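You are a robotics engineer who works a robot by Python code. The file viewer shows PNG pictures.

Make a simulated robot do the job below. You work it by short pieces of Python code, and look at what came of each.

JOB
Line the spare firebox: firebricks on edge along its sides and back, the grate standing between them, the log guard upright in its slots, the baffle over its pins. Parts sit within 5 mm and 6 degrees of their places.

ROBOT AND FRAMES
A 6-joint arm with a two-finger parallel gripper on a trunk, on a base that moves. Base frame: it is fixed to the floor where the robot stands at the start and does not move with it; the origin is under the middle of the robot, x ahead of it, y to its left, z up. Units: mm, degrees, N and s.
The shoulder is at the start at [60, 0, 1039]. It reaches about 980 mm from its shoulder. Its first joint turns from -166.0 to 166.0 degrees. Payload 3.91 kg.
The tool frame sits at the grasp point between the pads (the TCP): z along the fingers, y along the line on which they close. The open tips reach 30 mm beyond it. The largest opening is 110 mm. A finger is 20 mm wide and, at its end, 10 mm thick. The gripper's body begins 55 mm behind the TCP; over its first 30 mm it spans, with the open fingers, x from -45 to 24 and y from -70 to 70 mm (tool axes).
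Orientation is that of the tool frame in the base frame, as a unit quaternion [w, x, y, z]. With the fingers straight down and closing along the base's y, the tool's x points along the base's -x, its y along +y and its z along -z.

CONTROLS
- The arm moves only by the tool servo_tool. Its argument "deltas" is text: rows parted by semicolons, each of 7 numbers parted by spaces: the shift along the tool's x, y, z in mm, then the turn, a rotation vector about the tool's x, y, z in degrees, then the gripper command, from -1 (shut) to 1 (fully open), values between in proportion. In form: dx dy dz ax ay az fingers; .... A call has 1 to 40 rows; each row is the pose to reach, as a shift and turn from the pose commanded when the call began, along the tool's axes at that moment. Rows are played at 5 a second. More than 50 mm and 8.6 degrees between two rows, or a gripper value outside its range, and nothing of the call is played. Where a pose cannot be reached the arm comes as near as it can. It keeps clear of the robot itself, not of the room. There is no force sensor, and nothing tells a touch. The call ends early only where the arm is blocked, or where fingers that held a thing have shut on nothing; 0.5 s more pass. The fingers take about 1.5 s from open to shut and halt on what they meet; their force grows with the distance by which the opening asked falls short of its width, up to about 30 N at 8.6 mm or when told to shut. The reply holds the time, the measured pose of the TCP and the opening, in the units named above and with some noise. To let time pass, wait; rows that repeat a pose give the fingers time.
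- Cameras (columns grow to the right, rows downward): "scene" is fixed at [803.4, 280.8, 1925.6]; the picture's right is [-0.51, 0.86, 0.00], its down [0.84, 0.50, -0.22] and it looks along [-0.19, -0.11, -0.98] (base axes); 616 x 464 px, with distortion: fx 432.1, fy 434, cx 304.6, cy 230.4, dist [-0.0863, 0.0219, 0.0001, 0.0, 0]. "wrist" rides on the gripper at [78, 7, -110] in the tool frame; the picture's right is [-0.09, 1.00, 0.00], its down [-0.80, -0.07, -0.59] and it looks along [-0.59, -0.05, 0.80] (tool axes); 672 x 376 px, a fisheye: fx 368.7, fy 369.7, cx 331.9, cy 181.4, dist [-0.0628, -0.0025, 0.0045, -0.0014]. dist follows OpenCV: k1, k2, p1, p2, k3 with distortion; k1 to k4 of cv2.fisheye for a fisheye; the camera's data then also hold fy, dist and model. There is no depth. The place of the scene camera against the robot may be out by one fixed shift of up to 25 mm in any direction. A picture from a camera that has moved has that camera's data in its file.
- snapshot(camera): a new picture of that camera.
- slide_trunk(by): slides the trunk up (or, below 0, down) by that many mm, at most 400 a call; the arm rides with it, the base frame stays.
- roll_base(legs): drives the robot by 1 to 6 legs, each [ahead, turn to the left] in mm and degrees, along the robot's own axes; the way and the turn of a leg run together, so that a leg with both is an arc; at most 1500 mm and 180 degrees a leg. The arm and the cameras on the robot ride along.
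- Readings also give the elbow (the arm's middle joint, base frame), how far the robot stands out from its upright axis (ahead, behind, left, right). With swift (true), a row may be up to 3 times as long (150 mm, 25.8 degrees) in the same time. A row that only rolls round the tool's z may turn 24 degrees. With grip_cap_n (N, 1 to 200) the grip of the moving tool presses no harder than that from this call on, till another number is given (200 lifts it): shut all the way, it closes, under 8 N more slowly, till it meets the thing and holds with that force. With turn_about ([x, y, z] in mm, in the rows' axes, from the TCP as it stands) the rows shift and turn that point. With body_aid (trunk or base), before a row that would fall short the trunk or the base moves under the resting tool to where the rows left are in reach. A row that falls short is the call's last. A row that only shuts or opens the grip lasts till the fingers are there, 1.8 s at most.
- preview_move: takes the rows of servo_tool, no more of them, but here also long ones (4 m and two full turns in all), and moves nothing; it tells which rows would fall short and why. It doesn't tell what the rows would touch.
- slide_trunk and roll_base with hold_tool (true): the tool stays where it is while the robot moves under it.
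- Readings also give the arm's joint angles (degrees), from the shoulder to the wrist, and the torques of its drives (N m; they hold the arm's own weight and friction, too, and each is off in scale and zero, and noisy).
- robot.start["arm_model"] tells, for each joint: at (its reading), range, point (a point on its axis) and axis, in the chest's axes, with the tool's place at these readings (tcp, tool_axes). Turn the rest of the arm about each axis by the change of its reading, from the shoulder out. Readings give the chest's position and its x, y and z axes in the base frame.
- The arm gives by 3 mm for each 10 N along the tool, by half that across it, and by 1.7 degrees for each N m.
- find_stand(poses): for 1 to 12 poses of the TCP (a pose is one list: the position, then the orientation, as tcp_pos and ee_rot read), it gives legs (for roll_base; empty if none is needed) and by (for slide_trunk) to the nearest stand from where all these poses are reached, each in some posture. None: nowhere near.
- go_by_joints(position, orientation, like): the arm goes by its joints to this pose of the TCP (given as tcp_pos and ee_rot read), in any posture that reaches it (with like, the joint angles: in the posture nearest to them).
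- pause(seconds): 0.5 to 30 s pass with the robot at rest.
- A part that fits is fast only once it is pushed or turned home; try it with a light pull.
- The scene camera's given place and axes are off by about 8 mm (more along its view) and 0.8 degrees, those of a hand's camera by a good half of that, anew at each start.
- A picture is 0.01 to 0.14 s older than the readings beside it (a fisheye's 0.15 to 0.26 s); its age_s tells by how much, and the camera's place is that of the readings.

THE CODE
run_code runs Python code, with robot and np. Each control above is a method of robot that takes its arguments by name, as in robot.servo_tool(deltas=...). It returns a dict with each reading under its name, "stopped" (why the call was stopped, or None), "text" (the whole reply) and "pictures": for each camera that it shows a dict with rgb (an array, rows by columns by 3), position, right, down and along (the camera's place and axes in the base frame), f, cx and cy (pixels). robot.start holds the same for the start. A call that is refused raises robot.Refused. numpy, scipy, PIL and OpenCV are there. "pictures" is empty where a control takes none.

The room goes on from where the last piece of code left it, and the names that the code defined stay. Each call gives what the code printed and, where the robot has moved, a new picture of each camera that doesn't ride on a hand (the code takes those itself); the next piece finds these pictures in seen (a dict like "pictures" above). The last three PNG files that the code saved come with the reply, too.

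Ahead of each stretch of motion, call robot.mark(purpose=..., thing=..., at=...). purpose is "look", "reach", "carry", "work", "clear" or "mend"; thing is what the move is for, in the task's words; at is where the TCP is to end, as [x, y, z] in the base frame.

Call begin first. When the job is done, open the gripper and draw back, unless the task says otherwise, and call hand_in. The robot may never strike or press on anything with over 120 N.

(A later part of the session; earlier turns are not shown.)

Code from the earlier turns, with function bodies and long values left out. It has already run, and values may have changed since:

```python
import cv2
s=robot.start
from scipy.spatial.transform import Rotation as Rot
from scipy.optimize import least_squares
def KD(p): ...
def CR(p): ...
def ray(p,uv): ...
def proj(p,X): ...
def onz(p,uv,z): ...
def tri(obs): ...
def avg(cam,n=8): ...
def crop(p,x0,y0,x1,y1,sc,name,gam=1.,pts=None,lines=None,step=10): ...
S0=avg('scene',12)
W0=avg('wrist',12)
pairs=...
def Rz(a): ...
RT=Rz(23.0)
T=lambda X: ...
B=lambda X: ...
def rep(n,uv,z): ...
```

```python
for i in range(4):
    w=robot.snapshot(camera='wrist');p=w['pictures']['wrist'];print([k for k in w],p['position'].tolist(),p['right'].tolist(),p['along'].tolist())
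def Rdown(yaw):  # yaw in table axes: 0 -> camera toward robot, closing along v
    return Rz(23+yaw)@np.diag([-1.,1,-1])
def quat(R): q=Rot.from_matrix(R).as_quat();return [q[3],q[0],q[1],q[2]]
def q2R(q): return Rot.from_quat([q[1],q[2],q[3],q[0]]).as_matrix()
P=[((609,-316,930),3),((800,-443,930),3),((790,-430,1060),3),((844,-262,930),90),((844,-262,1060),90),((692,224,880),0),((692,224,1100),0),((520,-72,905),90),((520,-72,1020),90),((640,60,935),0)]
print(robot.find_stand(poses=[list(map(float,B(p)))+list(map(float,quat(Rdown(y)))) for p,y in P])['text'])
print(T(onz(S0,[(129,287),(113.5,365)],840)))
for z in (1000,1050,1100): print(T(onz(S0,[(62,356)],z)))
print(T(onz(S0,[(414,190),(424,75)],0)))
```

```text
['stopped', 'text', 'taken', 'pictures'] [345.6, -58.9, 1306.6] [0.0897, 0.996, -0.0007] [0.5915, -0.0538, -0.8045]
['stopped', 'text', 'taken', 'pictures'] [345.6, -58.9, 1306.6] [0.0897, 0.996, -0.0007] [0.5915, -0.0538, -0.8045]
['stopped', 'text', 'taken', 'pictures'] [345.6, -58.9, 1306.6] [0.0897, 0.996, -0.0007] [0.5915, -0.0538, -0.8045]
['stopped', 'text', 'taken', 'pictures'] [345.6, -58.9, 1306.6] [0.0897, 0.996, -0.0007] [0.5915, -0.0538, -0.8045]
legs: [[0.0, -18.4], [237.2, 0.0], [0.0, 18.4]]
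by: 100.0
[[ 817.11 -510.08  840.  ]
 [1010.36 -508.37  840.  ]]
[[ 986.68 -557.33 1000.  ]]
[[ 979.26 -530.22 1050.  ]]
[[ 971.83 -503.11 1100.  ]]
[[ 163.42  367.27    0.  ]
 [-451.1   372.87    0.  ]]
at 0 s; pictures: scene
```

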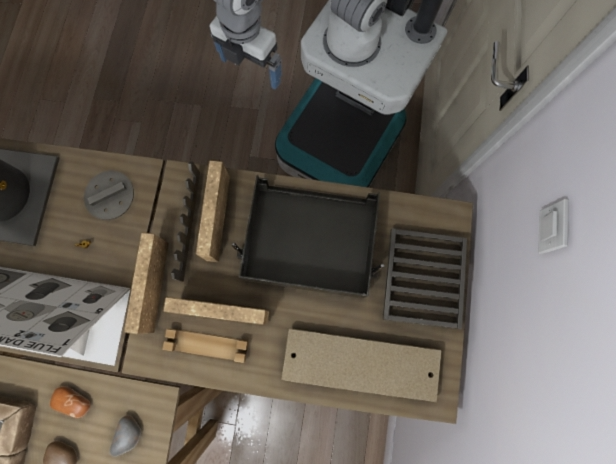

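```python
robot.mark(purpose='reach',thing='firebrick',at=[600,-65,1195])
r=robot.roll_base(legs=[[175,0]]);print(r['text'])
S1=avg('scene',12);W1=avg('wrist',12)
print({k:(v.tolist() if hasattr(v,'tolist') else v) for k,v in W1.items() if k!='rgb'})
crop(W1,0,0,672,260,2.4,'a.png',0.7,step=50)
crop(W1,400,0,672,230,5.5,'b.png',0.6)
```

```text
time: 1.7
tcp_pos: [596.7, -66.0, 1196.7]
ee_rot: [0.0, 0.0, 1.0, 0.0]
finger_gap: 110.1
joint angles: [10.4, -5.3, 0.0, 107.4, 0.0, 77.9, -10.3]
joint torques: [0.06, -9.27, 0.06, -7.55, 0.1, -0.17, 0.04]
elbow: [234.0, -0.2, 1439.7]
trunk travel left (down, up): [-464.0, 146.0]
robot x, y, heading: [173.5, 0.6, 0.3]
stands out: [469.0, 260.0, 263.0, 263.0]
chest position: [173.0, -0.9, 1038.8]
chest axes: [[1.0, -0.0002, 0.0007], [0.0002, 1.0, 0.0], [-0.0007, 0.0, 1.0]]
{'position': [517.8999999999999, -58.899999999999984, 1306.2999999999997], 'right': [0.0888, 0.9961000000000001, -0.0008000000000000003], 'down': [0.8003, -0.07079999999999999, 0.5953999999999999], 'along': [0.593, -0.0534, -0.8034999999999998], 'f': 368.7, 'cx': 331.9, 'cy': 181.4, 'fy': 369.7, 'dist': [-0.0628, -0.0025, 0.0045, -0.0014], 'model': 'fisheye', 'age_s': 0.224}
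at 2 s; pictures: scene, a.png, b.png
```

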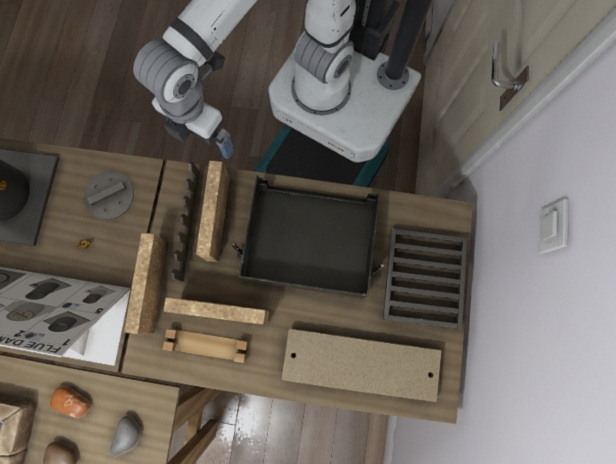

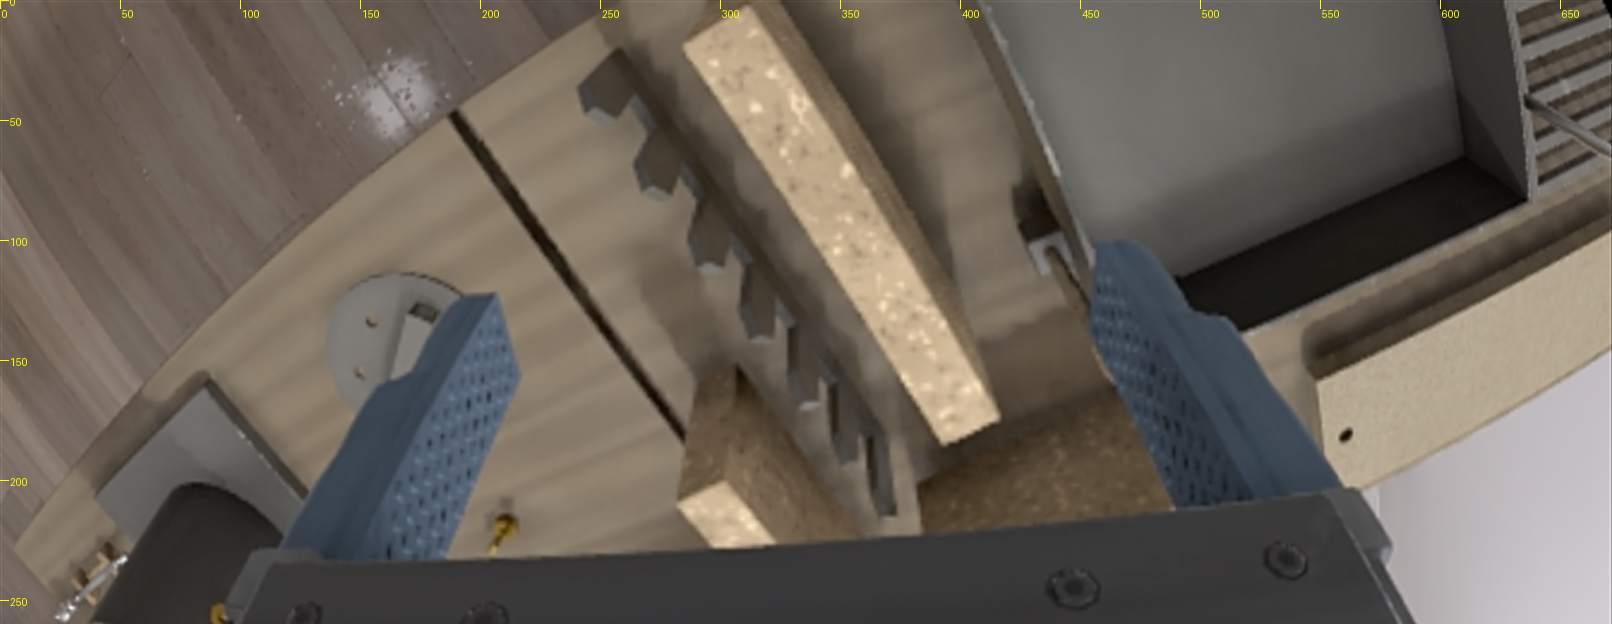

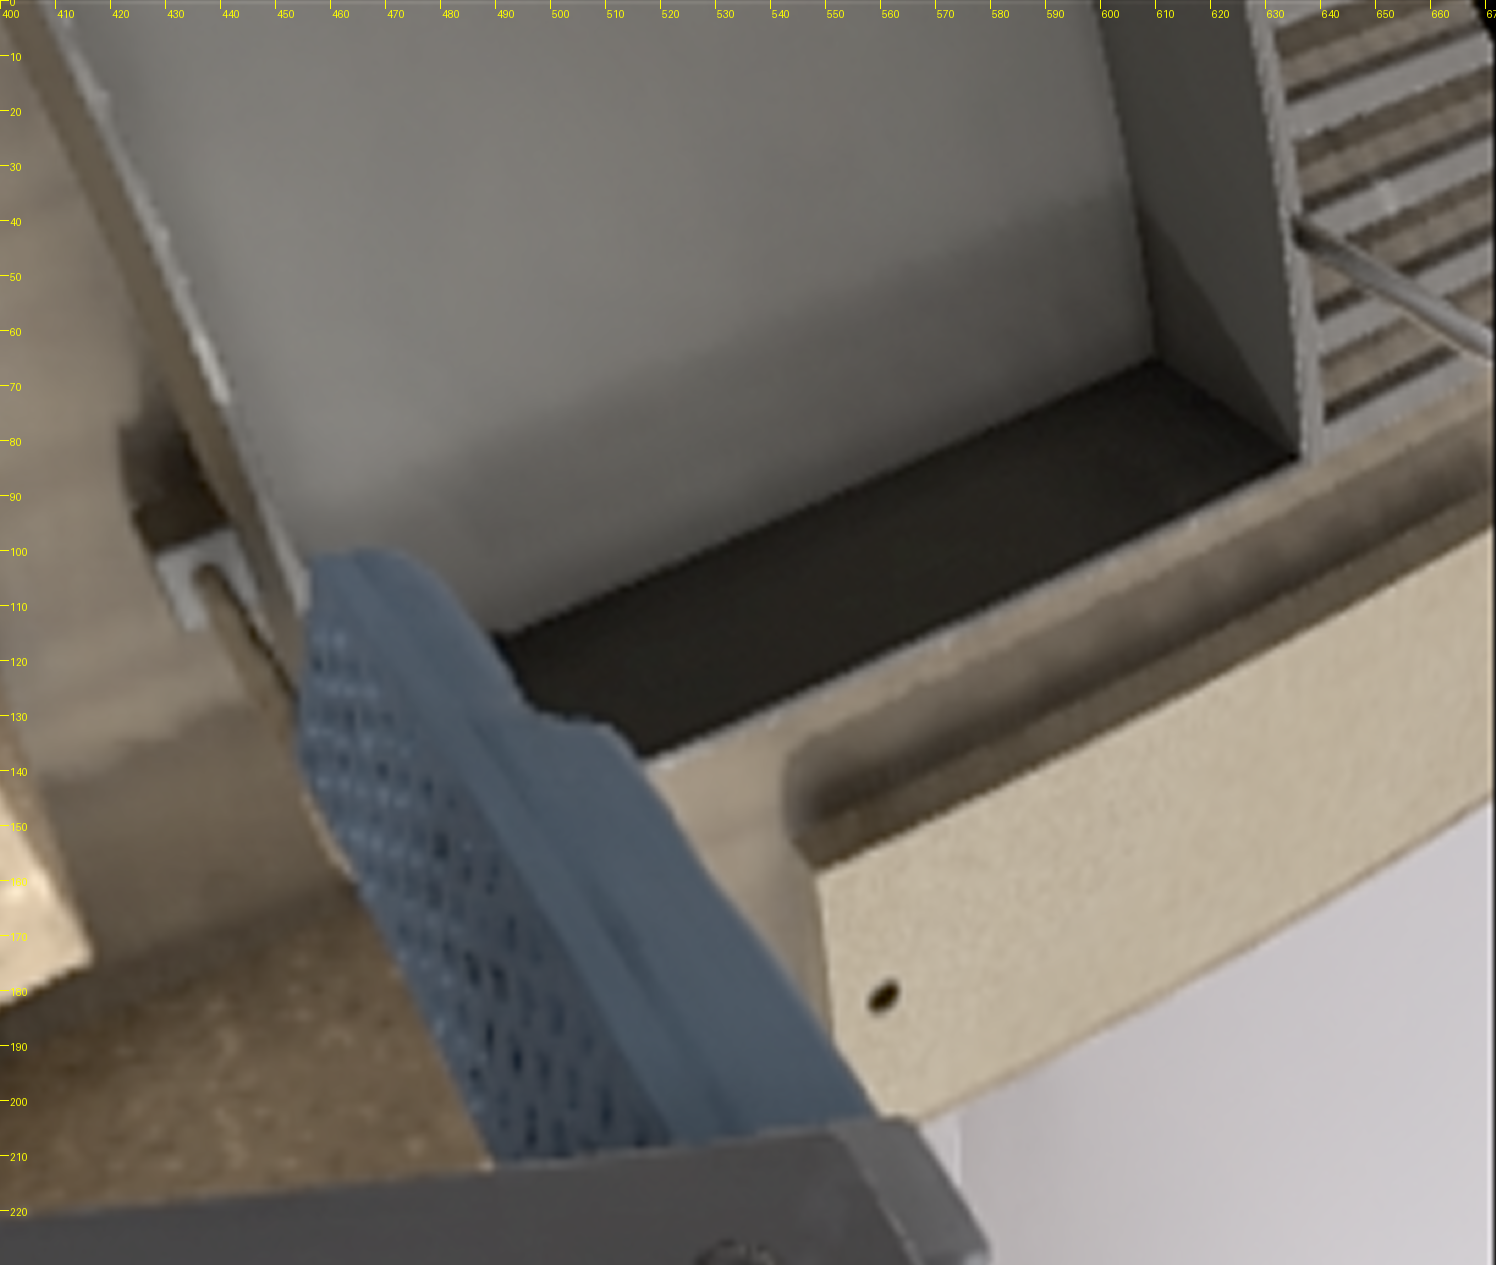

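```python
crop(W1,230,0,430,235,6,'a.png',0.7)
crop(W1,170,90,250,240,8,'b.png',0.6)
crop(S1,120,30,260,170,8,'c.png',0.7)
```

```text
at 2 s; pictures: a.png, b.png, c.png
```

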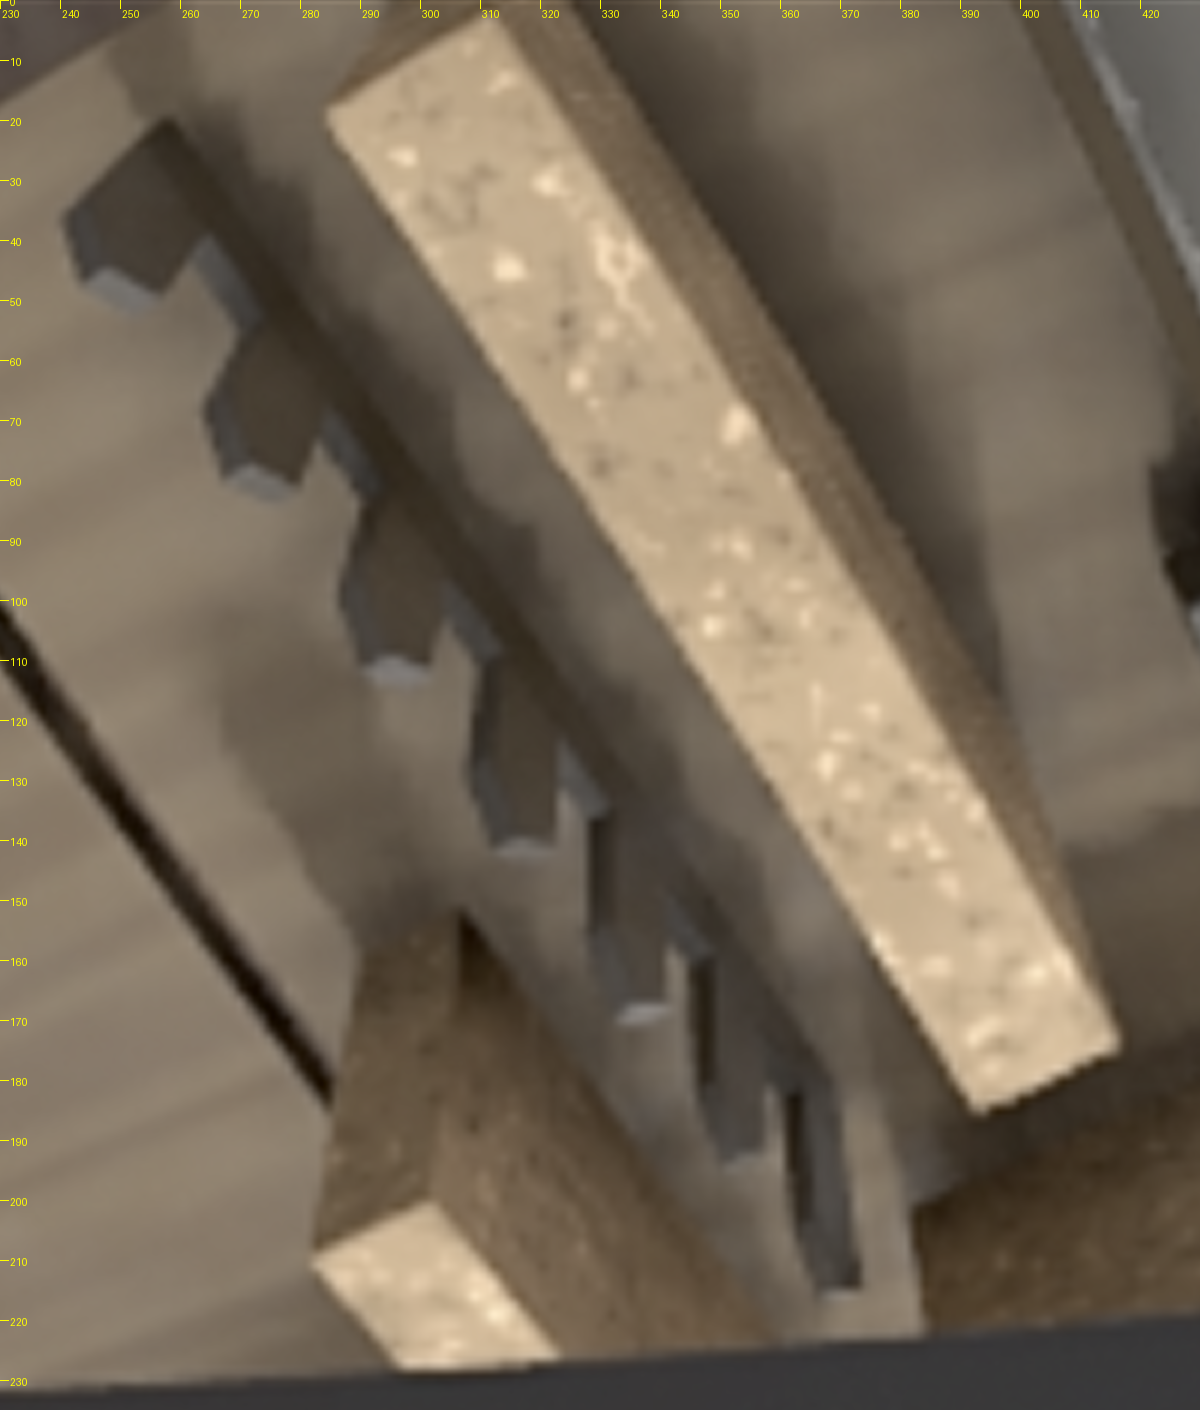

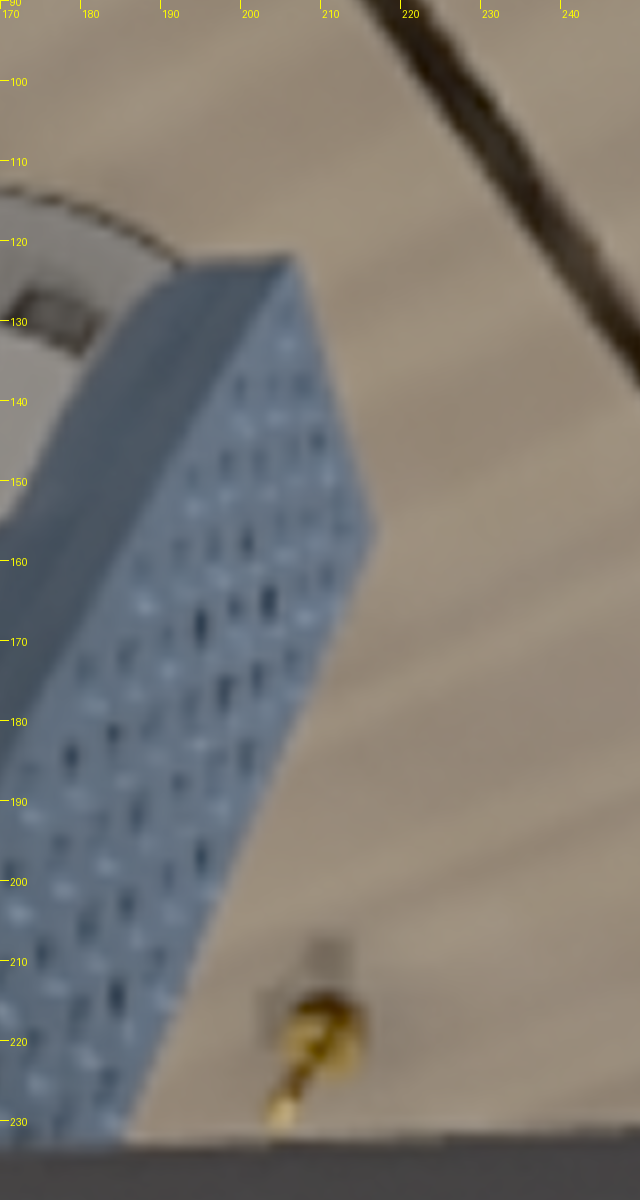

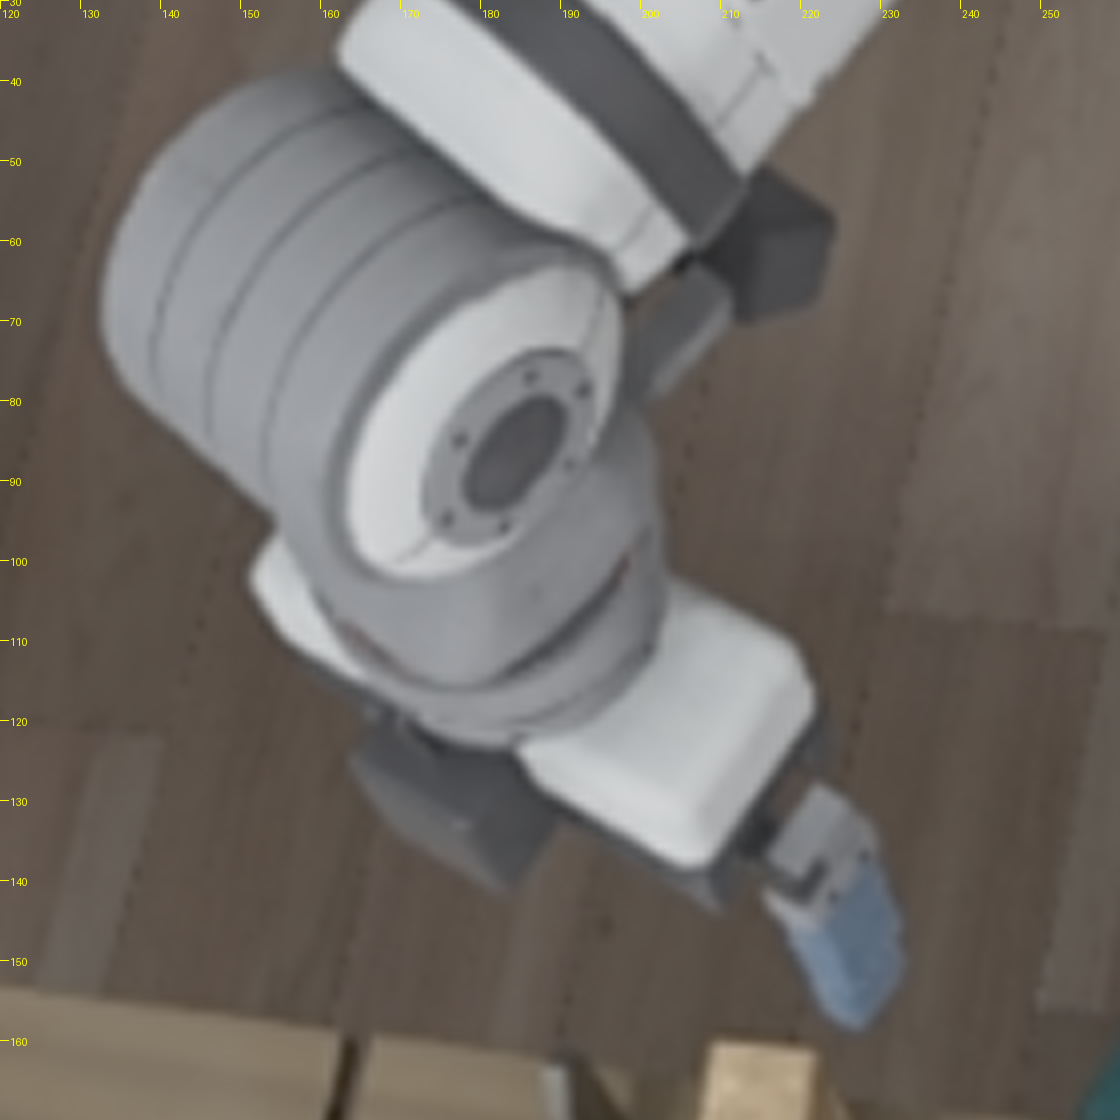

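```python
MR=np.diag([-1.,1,-1])@(CR(W0)+CR(W1))/2; u_,_,v_=np.linalg.svd(MR);MR=u_@v_   # nominal cam in tool
MP=np.array([78.4,7,-110.])
V={'S0':S0,'W0':W0,'W1':W1}
V['S0']=dict(S0)
FT=dict(W0);FT['position']=MP;FT['right'],FT['down'],FT['along']=MR.T;V['F']=FT
PAR={};SIG={};PRI={}
def par(**k):
    for n,(v,sg) in k.items(): PAR[n]=float(v);PRI[n]=float(v);SIG[n]=sg
for a in 'xyz': par(**{'wp'+a:(0,3.5),'wr'+a:(0,.4),'sp'+a:(0,15),'sr'+a:(0,.7)})
par(zt=(840,30),bu=(757,30),bv=(-72,30),ba=(0,3),hw=(147,10),wt=(3.5,1),ft=(3.5,1),wh=(85,20),df=(247,10),pu=(60,10),ph=(163,10),pz=(160,30),
 L=(229,10),Wd=(31,5),H=(114,10),b1u=(609,30),b1v=(-316,30),b1a=(3,5),b2u=(805,30),b2v=(-443,30),b2a=(2.6,5),b3u=(844,30),b3v=(-262,30),b3a=(91,5),
 gu=(692,30),gv=(224,30),ga=(0.5,5),gL=(226,10),gW=(191,10),gH=(30,15),fu=(919,30),fv=(90,30),fa=(0,5),fL=(366,20),fW=(119,10),fH=(35,20),fT=(20,20))
def cam(P,n):
    p=V[n];q={k:p[k] for k in('f','fy','cx','cy','dist','model','rgb')};R=CR(p)
    if p['model']=='fisheye':
        q['position']=p['position']+R@MR.T@np.array([P['wpx'],P['wpy'],P['wpz']]);R=R@Rot.from_rotvec(np.radians([P['wrx'],P['wry'],P['wrz']])).as_matrix()
        if n+'px' in P:
            q['position']=q['position']+np.array([P[n+'p'+a] for a in 'xyz']);R=R@Rot.from_rotvec(np.radians([P[n+'r'+a] for a in 'xyz'])).as_matrix()
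    else:
        q['position']=p['position']+np.array([P['spx'],P['spy'],P['spz']]);R=R@Rot.from_rotvec(np.radians([P['srx'],P['sry'],P['srz']])).as_matrix()
    q['right'],q['down'],q['along']=R.T;return q
def loc(P,o,x): return B(np.array(x,float)@Rz(P[o+'a']).T+[P[o+'u'],P[o+'v'],P['zt']])
def bk(o,a,b,c): return lambda P:loc(P,o,[a*P['L']/2,b*P['Wd']/2,c*P['H']])
def ex(o,e):
    c=compile(e,'e','eval');return lambda P:loc(P,o,eval(c,{},P))
OBS=[]
def ob(v,f,uv,sg=.6): OBS.append((v,f,np.array(uv,float),sg))
for (x,y),uv in {(10,-55):(206.8,122),(-10,-55):(217.3,156),(10,55):(456.3,101),(-10,55):(453.5,137.5)}.items(): ob('F',lambda P,x=x,y=y:np.array([x,y,30.]),uv,1.0)
for o,cs in {'b1':[(208.8,160),(222,161.3),(209,255.5),(195.3,253.5)],'b2':[(140.7,232.2),(153.7,233.5),(137.3,333.3),(124,331.7)],'b3':[(163,310.8),(165.2,297),(264.5,309.7),(262.5,324.2)]}.items():
    for (a,b),uv in zip([(-1,-1),(-1,1),(1,1),(1,-1)],cs): ob('S0',bk(o,a,b,1),uv)
ob('S0',bk('b1',-1,1,0),(229.5,176.5),1);ob('S0',bk('b1',1,1,0),(218.5,261.5),1);ob('S0',bk('b2',-1,1,0),(168,242),1);ob('S0',bk('b2',1,1,0),(153.5,332),1)
ob('W0',bk('b1',-1,-1,1),(306.2,168.5));ob('W0',bk('b1',-1,1,1),(330,156.7));ob('W0',bk('b1',-1,1,0),(330.5,111.5),1.5)
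for (a,b),uv in zip([(-1,-1),(-1,1),(1,1),(1,-1)],[(284,19),(312,2),(417,174.5),(393,185.7)]): ob('W1',bk('b1',a,b,1),uv)
ob('W1',bk('b2',-1,-1,1),(281.8,210.3));ob('W1',bk('b2',-1,1,1),(302.3,200));ob('W1',bk('b2',-1,1,0),(306.5,151),1);ob('W1',bk('b3',-1,1,0),(381.8,201.5),1)
BL=ex('b','(wt,hw+wt,wh)');BR=ex('b','(wt,-hw-wt,wh)');FL=ex('b','(-df,hw+wt/2,wh)');FR=ex('b','(-df,-hw-wt/2,wh)')
ob('S0',BL,(367.8,295.5));ob('S0',BR,(238.3,276.7));ob('S0',FL,(378.3,192.3));ob('S0',FR,(256.8,175))
ob('W0',BL,(611.5,180));ob('W0',FL,(601.3,38.3));ob('W0',FR,(399.5,122.5));ob('W1',BL,(639,84.3))
f=ex('b','(0,hw,ft)');ob('W0',f,(589.2,154.5));ob('W1',f,(610,65))
ob('W0',ex('b','(-df,hw+wt,0)'),(569.5,21),1);ob('W0',ex('b','(-df,-hw-wt,0)'),(388.6,93.5),1)
ob('S0',ex('b','(-pu,ph,pz)'),(382,265));ob('S0',ex('b','(-pu,-ph,pz)'),(232.8,243.7));ob('W0',ex('b','(-pu,ph,pz)'),(641,174.5))
for (a,b),uv in zip([(-1,-1),(-1,1),(1,1),(1,-1)],[(391,228),(466.5,237.3),(461,328.7),(383.3,318.7)]): ob('S0',ex('g',f'({a}*gL/2,{b}*gW/2,gH)'),uv)
ob('W0',ex('g','(-gL/2,-gW/2,gH)'),(607.8,60));ob('W0',ex('g','(gL/2,-gW/2,gH)'),(614.3,167.7))
for (a,b),uv in zip([(-1,-1),(-1,1),(1,1),(1,-1)],[(288.5,328.3),(441,349.7),(436.2,401.7),(281,379.3)]): ob('S0',ex('f',f'({a}*fW/2,{b}*fL/2,fH)'),uv)
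ob('S0',ex('f','(0,-ph,fH)'),(293.1,355));ob('S0',ex('f','(0,ph,fH)'),(430.2,374.4));ob('W0',ex('f','(0,ph,fH)'),(651.2,187.3));ob('W1',ex('f','(0,-ph,fH)'),(560.6,181.1))
ob('W0',ex('f','(-fW/2,fL/2,fH)'),(658.8,163.7));ob('W0',ex('f','(fW/2,fL/2,fH)'),(653.5,201.8));ob('W1',ex('f','(-fW/2,-fL/2,fH)'),(548.3,158.7))
ob('W0',ex('f','(-fW/2,fL/2,fH-fT)'),(654.8,158.8));ob('W1',ex('f','(-fW/2,-fL/2,fH-fT)'),(544,152.3))
EOBS=[]  # edge observations: (view, fa, fb, t[], uv[], normal[], sigma)
def resid(P,keys,obs,eobs):
    cs={};r=[]
    def C(v):
        if v not in cs: cs[v]=cam(P,v)
        return cs[v]
    by={}
    for v,f,uv,sg in obs: by.setdefault(v,[]).append((f(P),uv,sg))
    for v,l in by.items():
        r.append(((proj(C(v),[a[0] for a in l])-np.array([a[1] for a in l]))/np.array([a[2] for a in l])[:,None]).ravel())
    for v,fa,fb,t,uv,n,sg,pol in eobs:
        X=fa(P)[None]*(1-t[:,None])+fb(P)[None]*t[:,None]
        r.append((((proj(C(v),X)-uv)*n).sum(1)-pol*P.get('bias'+v[0],0))/sg)
    r.append(np.array([(P[k]-PRI[k])/SIG[k] for k in keys]));return np.concatenate(r)
def solve(keys=None,obs=None,eobs=None,show=True):
    keys=keys or list(PAR);obs=OBS if obs is None else obs;eobs=EOBS if eobs is None else eobs
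    f=lambda x:resid({**PAR,**dict(zip(keys,x))},keys,obs,eobs)
    o=least_squares(f,[PAR[k] for k in keys],loss='soft_l1',f_scale=1.5,x_scale='jac',max_nfev=25)
    PAR.update(zip(keys,map(float,o.x)));sd=np.sqrt(np.diag(np.linalg.inv(o.jac.T@o.jac)))
    if show: print('rms',np.sqrt(np.mean(o.fun**2)).round(2),' '.join(f'{k}={PAR[k]:.2f}±{d:.2f}' for k,d in zip(keys,sd) if not(k[0]=='W' and k[1].isdigit())))
solve()
for v,f,uv,sg in OBS:
    e=proj(cam(PAR,v),f(PAR))[0]-uv
    if np.abs(e).max()>.9 or v=='F': print(v,uv,e)
```

```text
rms 0.52 wpx=-2.86±0.72 wrx=-0.27±0.23 spx=-5.04±6.12 srx=-0.09±0.33 wpy=0.40±0.54 wry=-0.15±0.16 spy=6.85±5.53 sry=0.02±0.31 wpz=-0.40±0.71 wrz=-0.05±0.15 spz=16.41±3.11 srz=-0.28±0.17 zt=851.23±2.50 bu=756.51±1.90 bv=-62.60±1.35 ba=0.06±0.19 hw=149.79±0.96 wt=2.68±0.91 ft=4.97±1.39 wh=81.63±1.59 df=251.48±1.32 pu=61.45±1.35 ph=165.12±0.78 pz=153.71±1.97 L=228.70±0.85 Wd=31.54±0.44 H=110.82±1.61 b1u=607.98±1.10 b1v=-308.52±0.83 b1a=2.92±0.18 b2u=806.29±1.64 b2v=-435.47±1.42 b2a=2.77±0.37 b3u=843.91±1.81 b3v=-253.06±1.41 b3a=91.25±0.36 gu=688.92±2.12 gv=236.68±2.33 ga=0.80±0.30 gL=227.91±1.43 gW=193.77±1.82 gH=22.96±2.01 fu=918.75±2.31 fv=101.94±2.01 fa=-0.03±0.22 fL=369.19±1.81 fW=119.77±1.24 fH=30.21±1.87 fT=18.24±1.38
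F [206.8 122. ] [ 0.1  -2.03]
F [217.3 156. ] [0.22 1.23]
F [456.3 101. ] [ 0.05 -0.96]
F [453.5 137.5] [-0.34  2.12]
W0 [330.5 111.5] [-0.1   1.57]
W1 [639.   84.3] [-0.78  1.14]
W0 [388.6  93.5] [0.48 1.47]
at 2 s; pictures: none, as the robot has not moved
```

```python
from scipy.spatial.transform import Slerp
def toolpose(p):
    R=CR(p)@MR.T;return p['position']-R@MP,R
class C: pass
C.p,C.R=toolpose(W1);C.g=110.
def ang(R):  # deviation from fingers-down in table axes: tilt about u, v and yaw
    M=RT.T@R@np.diag([-1.,1,-1]);y=np.degrees(np.arctan2(M[1,0]-M[0,1],M[0,0]+M[1,1]));return np.r_[np.degrees(Rot.from_matrix(M@Rz(-y)).as_rotvec())[:2],y]
def plan(wps,v=40,w=7.5,blend=25,acc=14,vend=None):
    # wps: (table pos, R, opening); returns sampled rows on a blended path
    ps=[C.p]+[B(a[0]) for a in wps];Rs=[C.R]+[a[1] for a in wps];gs=[C.g]+[a[2] for a in wps]
    d=[max(np.linalg.norm(ps[i+1]-ps[i]),np.degrees(Rot.from_matrix(Rs[i].T@Rs[i+1]).magnitude())*v/w,1e-3) for i in range(len(wps))]
    k=np.r_[0,np.cumsum(d)];S=k[-1];N=max(int(S),20);s=np.linspace(0,S,N+1);ds=S/N
    vm=np.minimum(v,np.minimum(np.sqrt(2*acc*(s+ds/2)),np.sqrt(2*acc*(S-s+ds/2))))
    for i,a in enumerate(wps):
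        if len(a)>3: vm=np.minimum(vm,np.sqrt(a[3]**2+2*acc*np.maximum(0,np.maximum(k[i]-s,s-k[i+1]))))
    t=np.r_[0,np.cumsum(ds*2/(vm[1:]+vm[:-1]))];n=int(np.ceil(t[-1]));si=np.interp(np.linspace(0,t[-1],n+1)[1:],t,s)
    sl=Slerp(k,Rot.from_matrix(np.array(Rs)));ps=np.array(ps);out=[]
    for x in si:
        b=min(blend,x,S-x);xs=np.clip(x+np.linspace(-1,1,11)*max(b,0),0,S)
        out.append((np.array([np.interp(xs,k,ps[:,j]).mean() for j in range(3)]),sl(xs).mean().as_matrix(),np.interp(x,k,gs)))
    return out
def rowtext(rows):
    return '; '.join(' '.join(f'{x:.3f}' for x in np.r_[C.R.T@(p-C.p),np.degrees(Rot.from_matrix(C.R.T@R).as_rotvec()),np.clip(g/55-1,-1,1)]) for p,R,g in rows)
LOG=[]
def play(rows,**kw):
    for i in range(0,len(rows),40):
        ch=rows[i:i+40];r=robot.servo_tool(deltas=rowtext(ch),**kw);C.p,C.R,C.g=ch[-1]
        if r['stopped']: print('STOPPED',r['text']);break
    C.r=r;p=r['pictures'].get('wrist') or robot.snapshot(camera='wrist')['pictures']['wrist'];tp,tR=toolpose(p)
    LOG.append(dict(cp=C.p,cR=C.R,tp=tp,tR=tR,r={k:v for k,v in r.items() if k!='pictures'}))
    print('t',r['time'],'cmd',T(C.p),ang(C.R),'| cam-cmd',T(tp-C.p),T(np.degrees(Rot.from_matrix(tR@C.R.T).as_rotvec())),'| tcp-cmd',T(r['tcp_pos']-C.p),T(np.degrees(Rot.from_matrix(q2R(r['ee_rot'])@C.R.T).as_rotvec())),'gap',r['finger_gap'],'\n   q',r['joint angles'],'tq',r['joint torques'],'chest',r['chest position'])
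    if r['stopped']: C.p,C.R=tp,tR
    return r
def go(wps,kw={},**k): return play(plan(wps,**k),**kw)
def grip(g,**kw): return play([(C.p,C.R,g)],**kw)
def pre(wps,**k):
    rows=plan(wps,**k);rows=rows[::-1][::int(np.ceil(len(rows)/40))][::-1];print(robot.preview_move(deltas=rowtext(rows))['text'])
def mark(pu,th,at): robot.mark(purpose=pu,thing=th,at=[float(round(x,1)) for x in B(at)])
def shot(n,k=8,sg=(.4,.06)):
    if n[0]=='W':
        V[n]=avg('wrist',k)
        for a in 'xyz': par(**{n+'p'+a:(0,sg[0]),n+'r'+a:(0,sg[1])})
    else: V[n]=avg('scene',k)
    V[n]['cp'],V[n]['cR']=C.p.copy(),C.R.copy();return V[n]
mark('reach','firebrick',(608,-308.5,965))
r=go([((570,-304,1075),Rdown(2.9),70)]);print(r['text'],list(r['pictures']))
shot('W2');crop(V['W2'],0,0,672,260,2.4,'a.png',0.7,step=50);crop(V['W2'],400,0,672,230,5.5,'b.png',0.6)
```

```text
t 3.4 cmd [ 570. -304. 1075.] [-0.  -0.   2.9] | cam-cmd [ 0.01  0.03 -1.83] [0.21 0.31 0.02] | tcp-cmd [ 0.22 -0.84 -1.1 ] [ 0.19  0.43 -0.13] gap 69.7 
   q [8.0, 5.9, 0.0, 114.5, 0.0, 60.0, -33.9] tq [0.15, -14.08, 0.15, -7.0, 0.06, -0.14, 0.12] chest [173.3, -1.5, 1038.2]
time: 3.4
tcp_pos: [644.0, -57.8, 1073.9]
ee_rot: [-0.004, -0.223, 0.975, 0.001]
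finger_gap: 69.7
joint angles: [8.0, 5.9, 0.0, 114.5, 0.0, 60.0, -33.9]
joint torques: [0.15, -14.08, 0.15, -7.0, 0.06, -0.14, 0.12]
elbow: [311.6, -12.0, 1433.1]
joints allow a turn about the tool's z of: [200.0, -130.0]
trunk travel left (down, up): [-464.0, 146.0]
robot x, y, heading: [173.6, 0.6, 0.3]
stands out: [521.0, 260.0, 263.0, 263.0]
chest position: [173.3, -1.5, 1038.2]
chest axes: [[1.0, -0.0002, -0.0001], [0.0002, 1.0, 0.0], [0.0001, 0.0, 1.0]] []
at 3 s; pictures: scene, a.png, b.png
```

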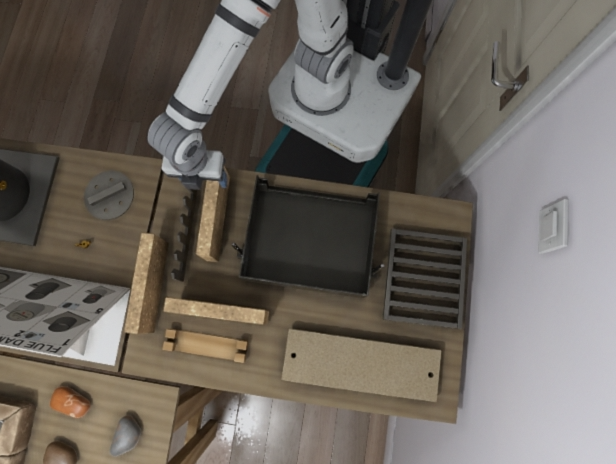

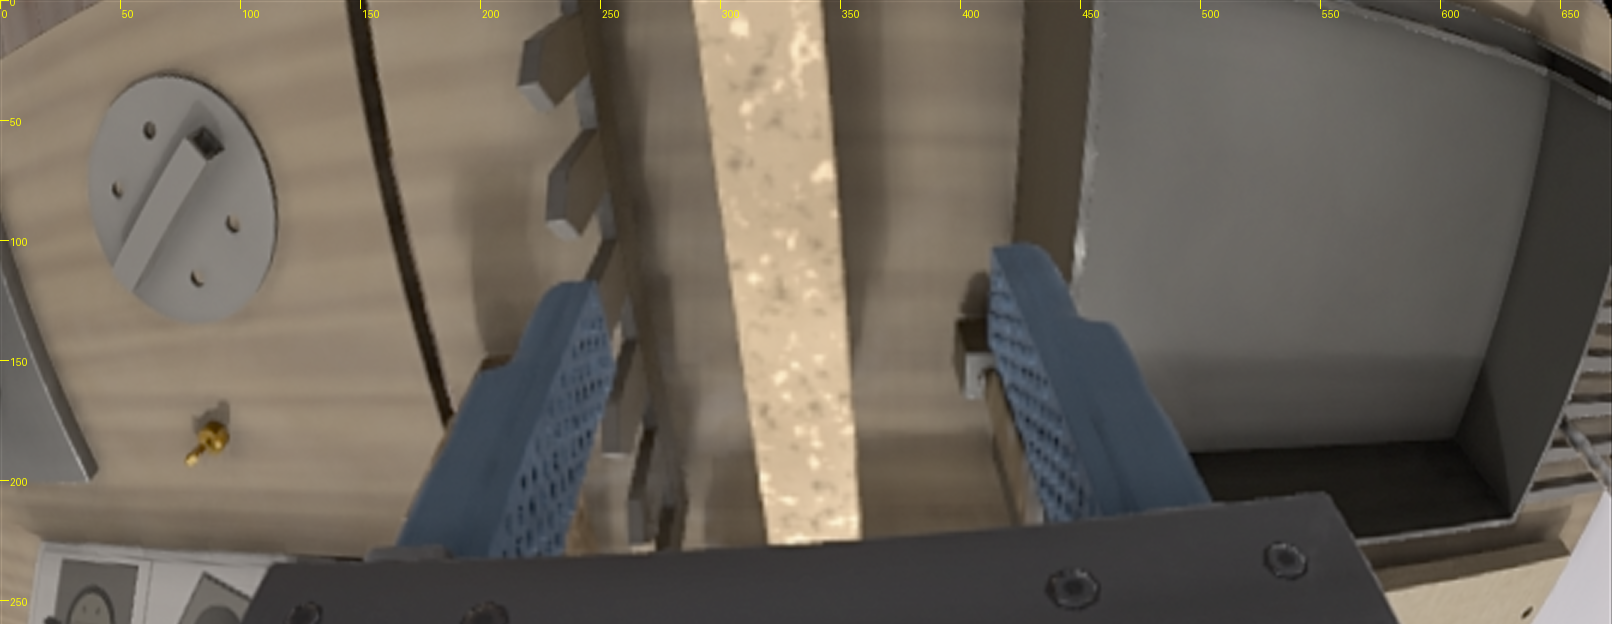

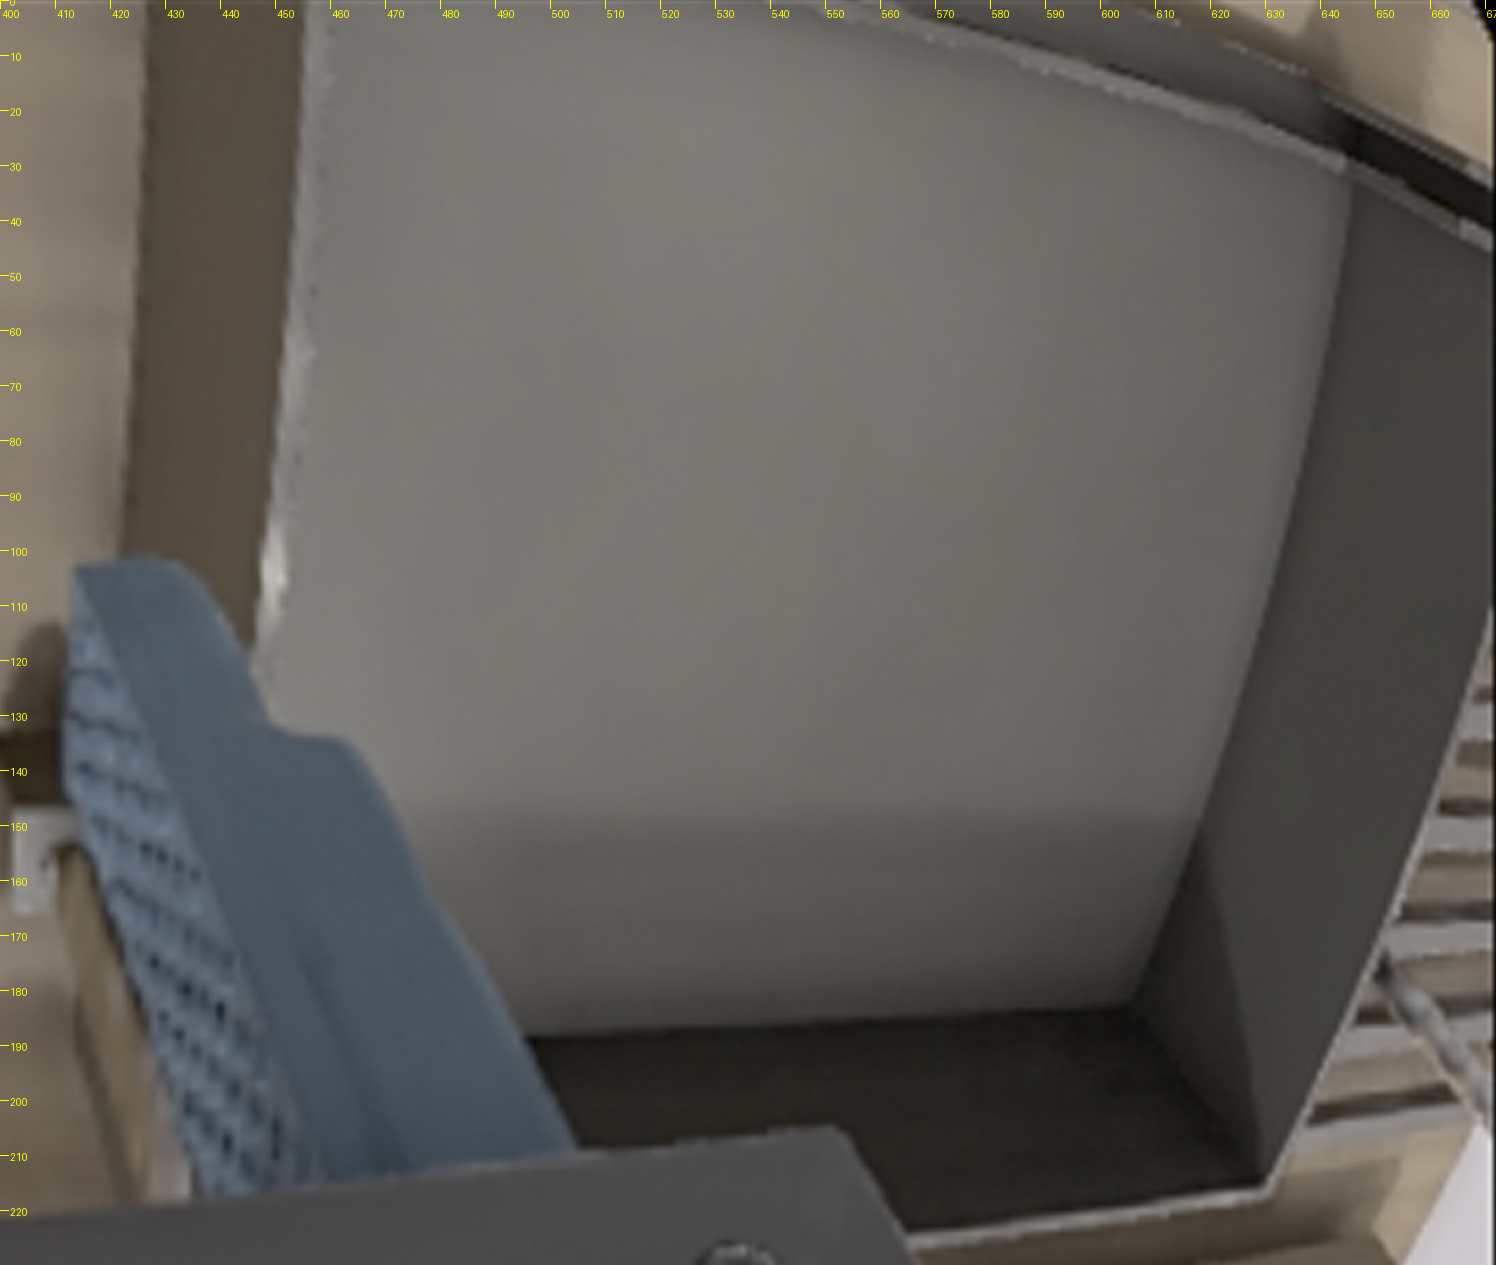

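```python
from scipy.ndimage import map_coordinates,binary_dilation
from scipy.special import erf
par(s0=(233,4),st=(4,1),sf=(4,1),sl=(22,5),sh=(65,10),sz=(17,8),tipw=(9,2),tipz=(30,.7),biasW=(0,.2),biasS=(0,.2),
    qu=(636,10),qv=(-379,10),qa=(2.7,2),qL=(290,10),qT=(8,2),qB=(30,10),qH=(80,15),qw=(20,4),gb=(12,2),gt=(10,3))
for i,(x,y) in enumerate([(1,-55),(-1,-55),(1,55),(-1,55)]): OBS[i]=('F',lambda P,x=x,y=y:np.array([x*P['tipw'],y,P['tipz']]),OBS[i][2],.7)
def frame(P,o):
    if o in FR_: return FR_[o](P)
    return B([P[o+'u'],P[o+'v'],P['zt']]),RT@Rz(P[o+'a'])
FR_={}
_cc={}
def ev(e,P):
    if e not in _cc:_cc[e]=compile(e,'e','eval')
    return np.array(eval(_cc[e],{},P),float)
BRK='((-L/2,-Wd/2,0),(L/2,Wd/2,H))'
GEO={'b':['((-df,-hw,0),(0,hw,ft))','((-df,hw,0),(wt,hw+wt,wh))','((-df,-hw-wt,0),(wt,-hw,wh))','((0,-hw,0),(wt,hw,wh))','((-s0-st,-hw+sl,ft),(-s0,hw-sl,sz))',
 '((-s0-st,hw-sl,ft),(-s0,hw,sh))','((-s0-st,-hw,ft),(-s0,-hw+sl,sh))','((-df,hw-sl,ft),(-df+sf,hw,sh))','((-df,-hw,ft),(-df+sf,-hw+sl,sh))',
 '!((-pu-4,ph-4,0),(-pu+4,ph+4,pz))','!((-pu-4,-ph-4,0),(-pu+4,-ph+4,pz))','!((-pu-12,hw+wt,0),(-pu+12,ph+12,25))','!((-pu-12,-ph-12,0),(-pu+12,-hw-wt,25))'],
 'k':[BRK],'f':['((-fW/2,-fL/2,fH-fT),(fW/2,fL/2,fH))'],
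 'g':['((-gL/2,-gW/2,gH-gt),(gL/2,-gW/2+gb,gH))','((-gL/2,gW/2-gb,gH-gt),(gL/2,gW/2,gH))']+[f'(({i}*(gL-gb)/6-gb/2,-gW/2+gb,gH-gt),({i}*(gL-gb)/6+gb/2,gW/2-gb,gH))' for i in range(-3,4)],
 'q':['((-qL/2,-qT/2,0),(qL/2,qT/2,qB))']+[f'!(({i}*(qL-qw)/6-qw/2,-qT/2,qB),({i}*(qL-qw)/6+qw/2,qT/2,qH))' for i in range(-3,4)]}
STATE0=[('b','b'),('b1','k'),('b2','k'),('b3','k'),('f','f'),('g','g'),('q','q')]
AM=robot.start['arm_model']
def fk(q,chest=None,CA=np.eye(3)):
    R=np.eye(3);t=np.zeros(3);pts=[]
    for i in range(7):
        p=np.array(AM['point'][i]);pts.append(R@p+t)
        if i==2: continue
        a=np.array(AM['axis'][i]);Ri=Rot.from_rotvec(a/np.linalg.norm(a)*np.radians(q[i]-AM['at'][i])).as_matrix()
        t=R@(p-Ri@p)+t;R=R@Ri
    pts.append(R@np.array(AM['tcp'])+t);pts=np.array(pts)@CA.T+(chest if chest is not None else 0)
    return pts,CA@R@np.array(AM['tool_axes']).T
def vmask(n):
    p=V[n];im=p['rgb'];h,w=im.shape[:2];m=np.zeros((h,w),np.uint8)
    if n[0]=='W':
        bl=(im[...,2]>im[...,0]*1.25+3);bl=cv2.morphologyEx(bl.astype(np.uint8),cv2.MORPH_OPEN,np.ones((3,3)));m|=cv2.morphologyEx(bl,cv2.MORPH_CLOSE,np.ones((7,7)))
        cv2.fillPoly(m,[np.array([(60,376),(85,280),(103,227),(200,227),(400,219),(500,207),(566,201),(592,260),(625,376)])],1)
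    elif 'r' in p:
        r=p['r'];pts,R=fk(r['joint angles'],np.array(r['chest position']),np.array(r['chest axes']).T);c=cam(PAR,n);t=pts[-1];g=r['finger_gap']/2+9
        caps=[(pts[1],pts[3],75),(pts[3],pts[4],75),(pts[4],pts[5],62),(pts[5],t-R[:,2]*100,52),(t+R@[0,-50,-80],t+R@[0,50,-80],38),(t+R@[-25,0,-75],t+R@[90,0,-125],30),(t+R@[0,g,20],t+R@[0,g,-55],15),(t+R@[0,-g,20],t+R@[0,-g,-55],15)]
        for a,b,rad in caps:
            for X in np.linspace(a,b,14):
                d=(X-c['position'])@c['along']
                if d>150 and np.linalg.norm(X-c['position'])<1.7*d: uv=proj(c,X)[0];cv2.circle(m,(int(uv[0]),int(uv[1])),int(rad*433/d),1,-1)
    m[:2]=m[-2:]=1;m[:,:2]=m[:,-3:]=1
    return binary_dilation(m,iterations=2)
def cubs(P,state):
    out=[]
    for o,gn in state:
        t,R=frame(P,o)
        for e in GEO[gn]: out.append((o,e.lstrip('!'),e[0]!='!',t,R,ev(e.lstrip('!'),P)))
    return out
def cast(cb,o,d):
    best=np.full(len(d),1e9);ids=np.full(len(d),-1)
    for i,(on,e,_,t,R,lh) in enumerate(cb):
        oo=(o-t)@R;dd=d@R;dd=np.where(np.abs(dd)<1e-9,1e-9,dd);t1=(lh[0]-oo)/dd;t2=(lh[1]-oo)/dd
        lo=np.minimum(t1,t2);tn=lo.max(1);ax=lo.argmax(1);hit=(tn<np.maximum(t1,t2).min(1))&(tn>0)&(tn<best)
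        best[hit]=tn[hit]
        key=np.array([abs(hash((on,a,round(float(lh[0 if oo[a]<lh[0][a] else 1][a]),2))))%10**9 for a in range(3)]);ids[hit]=key[ax[hit]]
    return best,ids
EDG=[(np.array(a),np.array(b)) for a in np.ndindex(2,2,2) for b in np.ndindex(2,2,2) if a<b and sum(x!=y for x,y in zip(a,b))==1]
corner=lambda lh,a:np.where(a==1,lh[1],lh[0])
def find_edges(n,state,rng=2.5,chunk=9,only=None,sig=.75):
    c=cam(PAR,n);cb=cubs(PAR,state);im=V[n]['rgb'].astype(np.float32);m=vmask(n);h,w=m.shape;res=[];lines=[]
    s=np.arange(-rng-1.5,rng+1.51,.5);sf=np.arange(-2*rng-4,2*rng+4,.1)+.05;ds=np.arange(-rng,rng+.01,.125)
    for on,e,use,t,R,lh in cb:
        if not use or (only and on not in only): continue
        for a,b in EDG:
            A=t+R@corner(lh,a);Bq=t+R@corner(lh,b);tt=np.linspace(0,1,60);X=A+tt[:,None]*(Bq-A);uv=proj(c,X)
            cl=np.r_[0,np.cumsum(np.linalg.norm(np.diff(uv,axis=0),axis=1))]
            if cl[-1]<6.5: continue
            k=max(1,int((cl[-1]-3)//chunk));bd=np.linspace(1.7,cl[-1]-1.7,k+1);rows=[]
            for j in range(k):
                ts=np.interp(np.linspace(bd[j],bd[j+1],7),cl,tt);X=A+ts[:,None]*(Bq-A);uv=proj(c,X)
                if ((X-c['position'])@c['along']).min()<10: continue
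                dv=uv[-1]-uv[0];nn=np.array([-dv[1],dv[0]])/np.linalg.norm(dv);G=uv[:,None]+s[None,:,None]*nn
                if G[...,0].min()<0 or G[...,1].min()<0 or G[...,0].max()>w-1 or G[...,1].max()>h-1 or m[G[...,1].round().astype(int),G[...,0].round().astype(int)].any(): continue
                D=X-c['position'];L=np.linalg.norm(D,axis=1)
                if (cast(cb,c['position'],D/L[:,None])[0]<L-1.0).any(): continue
                ids=cast(cb,c['position'],ray(c,uv[3]+sf[:,None]*nn))[1];br=(sf[1:]+sf[:-1])[ids[1:]!=ids[:-1]]/2
                if not len(br) or np.abs(br).min()>.15: continue
                lines.append(uv[[0,-1]])
                br=br[np.abs(br)<rng+2.5];br=br[np.r_[True,np.diff(br)>.35]]
                if len(br)>3: continue
                pr=np.stack([map_coordinates(im[...,ch],[G[...,1],G[...,0]],order=1).mean(0) for ch in range(3)],1)
                Bs=np.concatenate([np.ones((len(ds),len(s),1)),.5+.5*erf((s[None,:,None]-br[None,None]-ds[:,None,None])/(sig*1.414))],2)
                co=np.linalg.solve(Bs.transpose(0,2,1)@Bs+np.diag([0]+[.004]*len(br)),Bs.transpose(0,2,1)@pr);E=((Bs@co-pr)**2).sum((1,2))+.004*(co[:,1:]**2).sum((1,2));i=E.argmin()
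                if i<2 or i>len(ds)-3: continue
                cv=(E[i-2]+E[i+2]-2*E[i])/.0625;dl=ds[i]-(E[i+2]-E[i-2])/.5/cv;sg=np.sqrt((E[i]+40)/cv)*.5
                if sg>.5 or E[i]>.25*((pr-pr.mean(0))**2).sum(): continue
                own=co[i,1+np.abs(br).argmin()]
                if np.abs(own).mean()<7: continue
                rows.append((ts[3],*(uv[3]+dl*nn),*nn,np.hypot(sg,.25)*(1 if len(br)==1 else 1.6),np.sign(own.sum()) if len(br)==1 else 0))
            if rows:
                r_=np.array(rows);r_[:,5]*=max(1,np.sqrt(len(rows)/4));res.append((on,e,a,b,r_))
    return res,lines
EV={}
def resid(P,keys,obs,eobs):
    cs={};r=[];fr={};lhs={}
    def Cc(v):
        if v not in cs: cs[v]=cam(P,v)
        return cs[v]
    by={}
    for v,f,uv,sg in obs: by.setdefault(v,[]).append((f(P),uv,sg))
    for v,l in by.items(): r.append(((proj(Cc(v),[a[0] for a in l])-np.array([a[1] for a in l]))/np.array([a[2] for a in l])[:,None]).ravel())
    for v,pk in eobs.items():
        if not pk[0]: continue
        X=[]
        for (on,e),Wt in pk[0].items():
            if on not in fr: fr[on]=frame(P,on)
            if e not in lhs: lhs[e]=ev(e,P)
            lh=lhs[e];X.append((lh[0]+Wt*(lh[1]-lh[0]))@fr[on][1].T+fr[on][0])
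        d=pk[1];r.append((((proj(Cc(v),np.concatenate(X))-d[:,1:3])*d[:,3:5]).sum(1)-d[:,6]*P['bias'+v[0]])/d[:,5])
    r.append(np.array([(P[k]-PRI[k])/SIG[k] for k in keys]));return np.concatenate(r)
def pack(res):
    g={}
    for on,e,a,b,r_ in res: g.setdefault((on,e),[]).append((a+r_[:,:1]*(b-a),r_))
    if not g: return {},np.zeros((0,7))
    return {k:np.concatenate([x[0] for x in l]) for k,l in g.items()},np.concatenate([x[1] for l in g.values() for x in l])
EOBS=EV;VS={}
def edges(n,state=None,**k):
    if state is not None: VS[n]=state
    res,_=find_edges(n,VS[n],**k);EV[n]=pack(res);return len(EV[n][1])
def overlay(n,x0,y0,x1,y1,sc,name,gam=.6,state=None,step=20,P=None):
    P=P or PAR;c=cam(P,n);cb=cubs(P,state or VS[n]);Ls=[]
    for on,e,use,t,R,lh in cb:
        for a,b in EDG:
            X=np.linspace(t+R@corner(lh,a),t+R@corner(lh,b),41);D=X-c['position'];L=np.linalg.norm(D,axis=1);ok=(cast(cb,c['position'],D/L[:,None])[0]>L-1)&(D@c['along']>10);uv=proj(c,X)
            Ls+=[uv[i:i+2] for i in range(0,40,2) if ok[i] and ok[i+1]]
    crop(V[n],x0,y0,x1,y1,sc,name,gam,pts=EV[n][1][:,1:3] if n in EV else None,lines=Ls,step=step)
import time;t0=time.time()
ob('W2',ex('b','(0,hw,ft)'),(605.5,182.7));ob('W2',BL,(631,217.7));ob('W2',ex('f','(0,ph,fH)'),(636,255),.8)
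solve(show=False)
for it in range(2):
    print([edges(n,STATE0,rng=2.5-it) for n in('S0','W0','W1','W2')]);solve(show=it==1)
print(time.time()-t0)
overlay('W0',370,0,672,230,5,'a.png');overlay('W2',200,0,672,280,3.3,'b.png');overlay('S0',115,150,475,410,4.3,'c.png')
```

```text
[417, 359, 259, 193]
[427, 369, 263, 207]
rms 0.53 wpx=-2.75±0.31 wrx=-0.33±0.05 spx=-10.28±2.72 srx=-0.63±0.15 wpy=0.10±0.21 wry=-0.09±0.04 spy=-0.05±2.43 sry=0.21±0.12 wpz=-0.24±0.82 wrz=0.15±0.04 spz=20.88±1.18 srz=-0.11±0.05 zt=849.00±1.04 bu=756.71±0.46 bv=-63.40±0.40 ba=-0.25±0.05 hw=149.82±0.17 wt=3.31±0.12 ft=9.21±0.42 wh=84.07±0.43 df=250.82±0.25 pu=61.06±0.84 ph=165.54±0.56 pz=157.01±1.28 L=228.88±0.29 Wd=31.23±0.11 H=113.08±0.45 b1u=608.37±0.38 b1v=-308.69±0.27 b1a=2.76±0.05 b2u=806.61±0.50 b2v=-436.91±0.42 b2a=2.26±0.16 b3u=844.51±0.51 b3v=-254.20±0.45 b3a=91.27±0.16 gu=691.66±0.52 gv=238.29±0.65 ga=0.68±0.09 gL=227.86±0.29 gW=195.68±0.58 gH=25.73±0.52 fu=921.80±0.58 fv=102.23±0.60 fa=-0.24±0.08 fL=371.21±0.59 fW=120.26±0.31 fH=33.41±0.56 fT=19.42±0.27 s0=232.93±0.29 st=3.75±0.21 sf=4.14±0.31 sl=22.15±0.31 sh=64.91±0.60 sz=24.38±0.65 tipw=9.20±0.18 tipz=30.04±0.69 biasW=0.05±0.04 biasS=0.08±0.04 qu=636.38±0.78 qv=-377.16±0.37 qa=2.58±0.08 qL=293.52±1.38 qT=6.47±0.21 qB=31.18±0.74 qH=80.00±15.00 qw=20.00±4.00 gb=11.21±0.16 gt=9.77±0.26
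10.063624620437622
at 3 s; pictures: a.png, b.png, c.png
```

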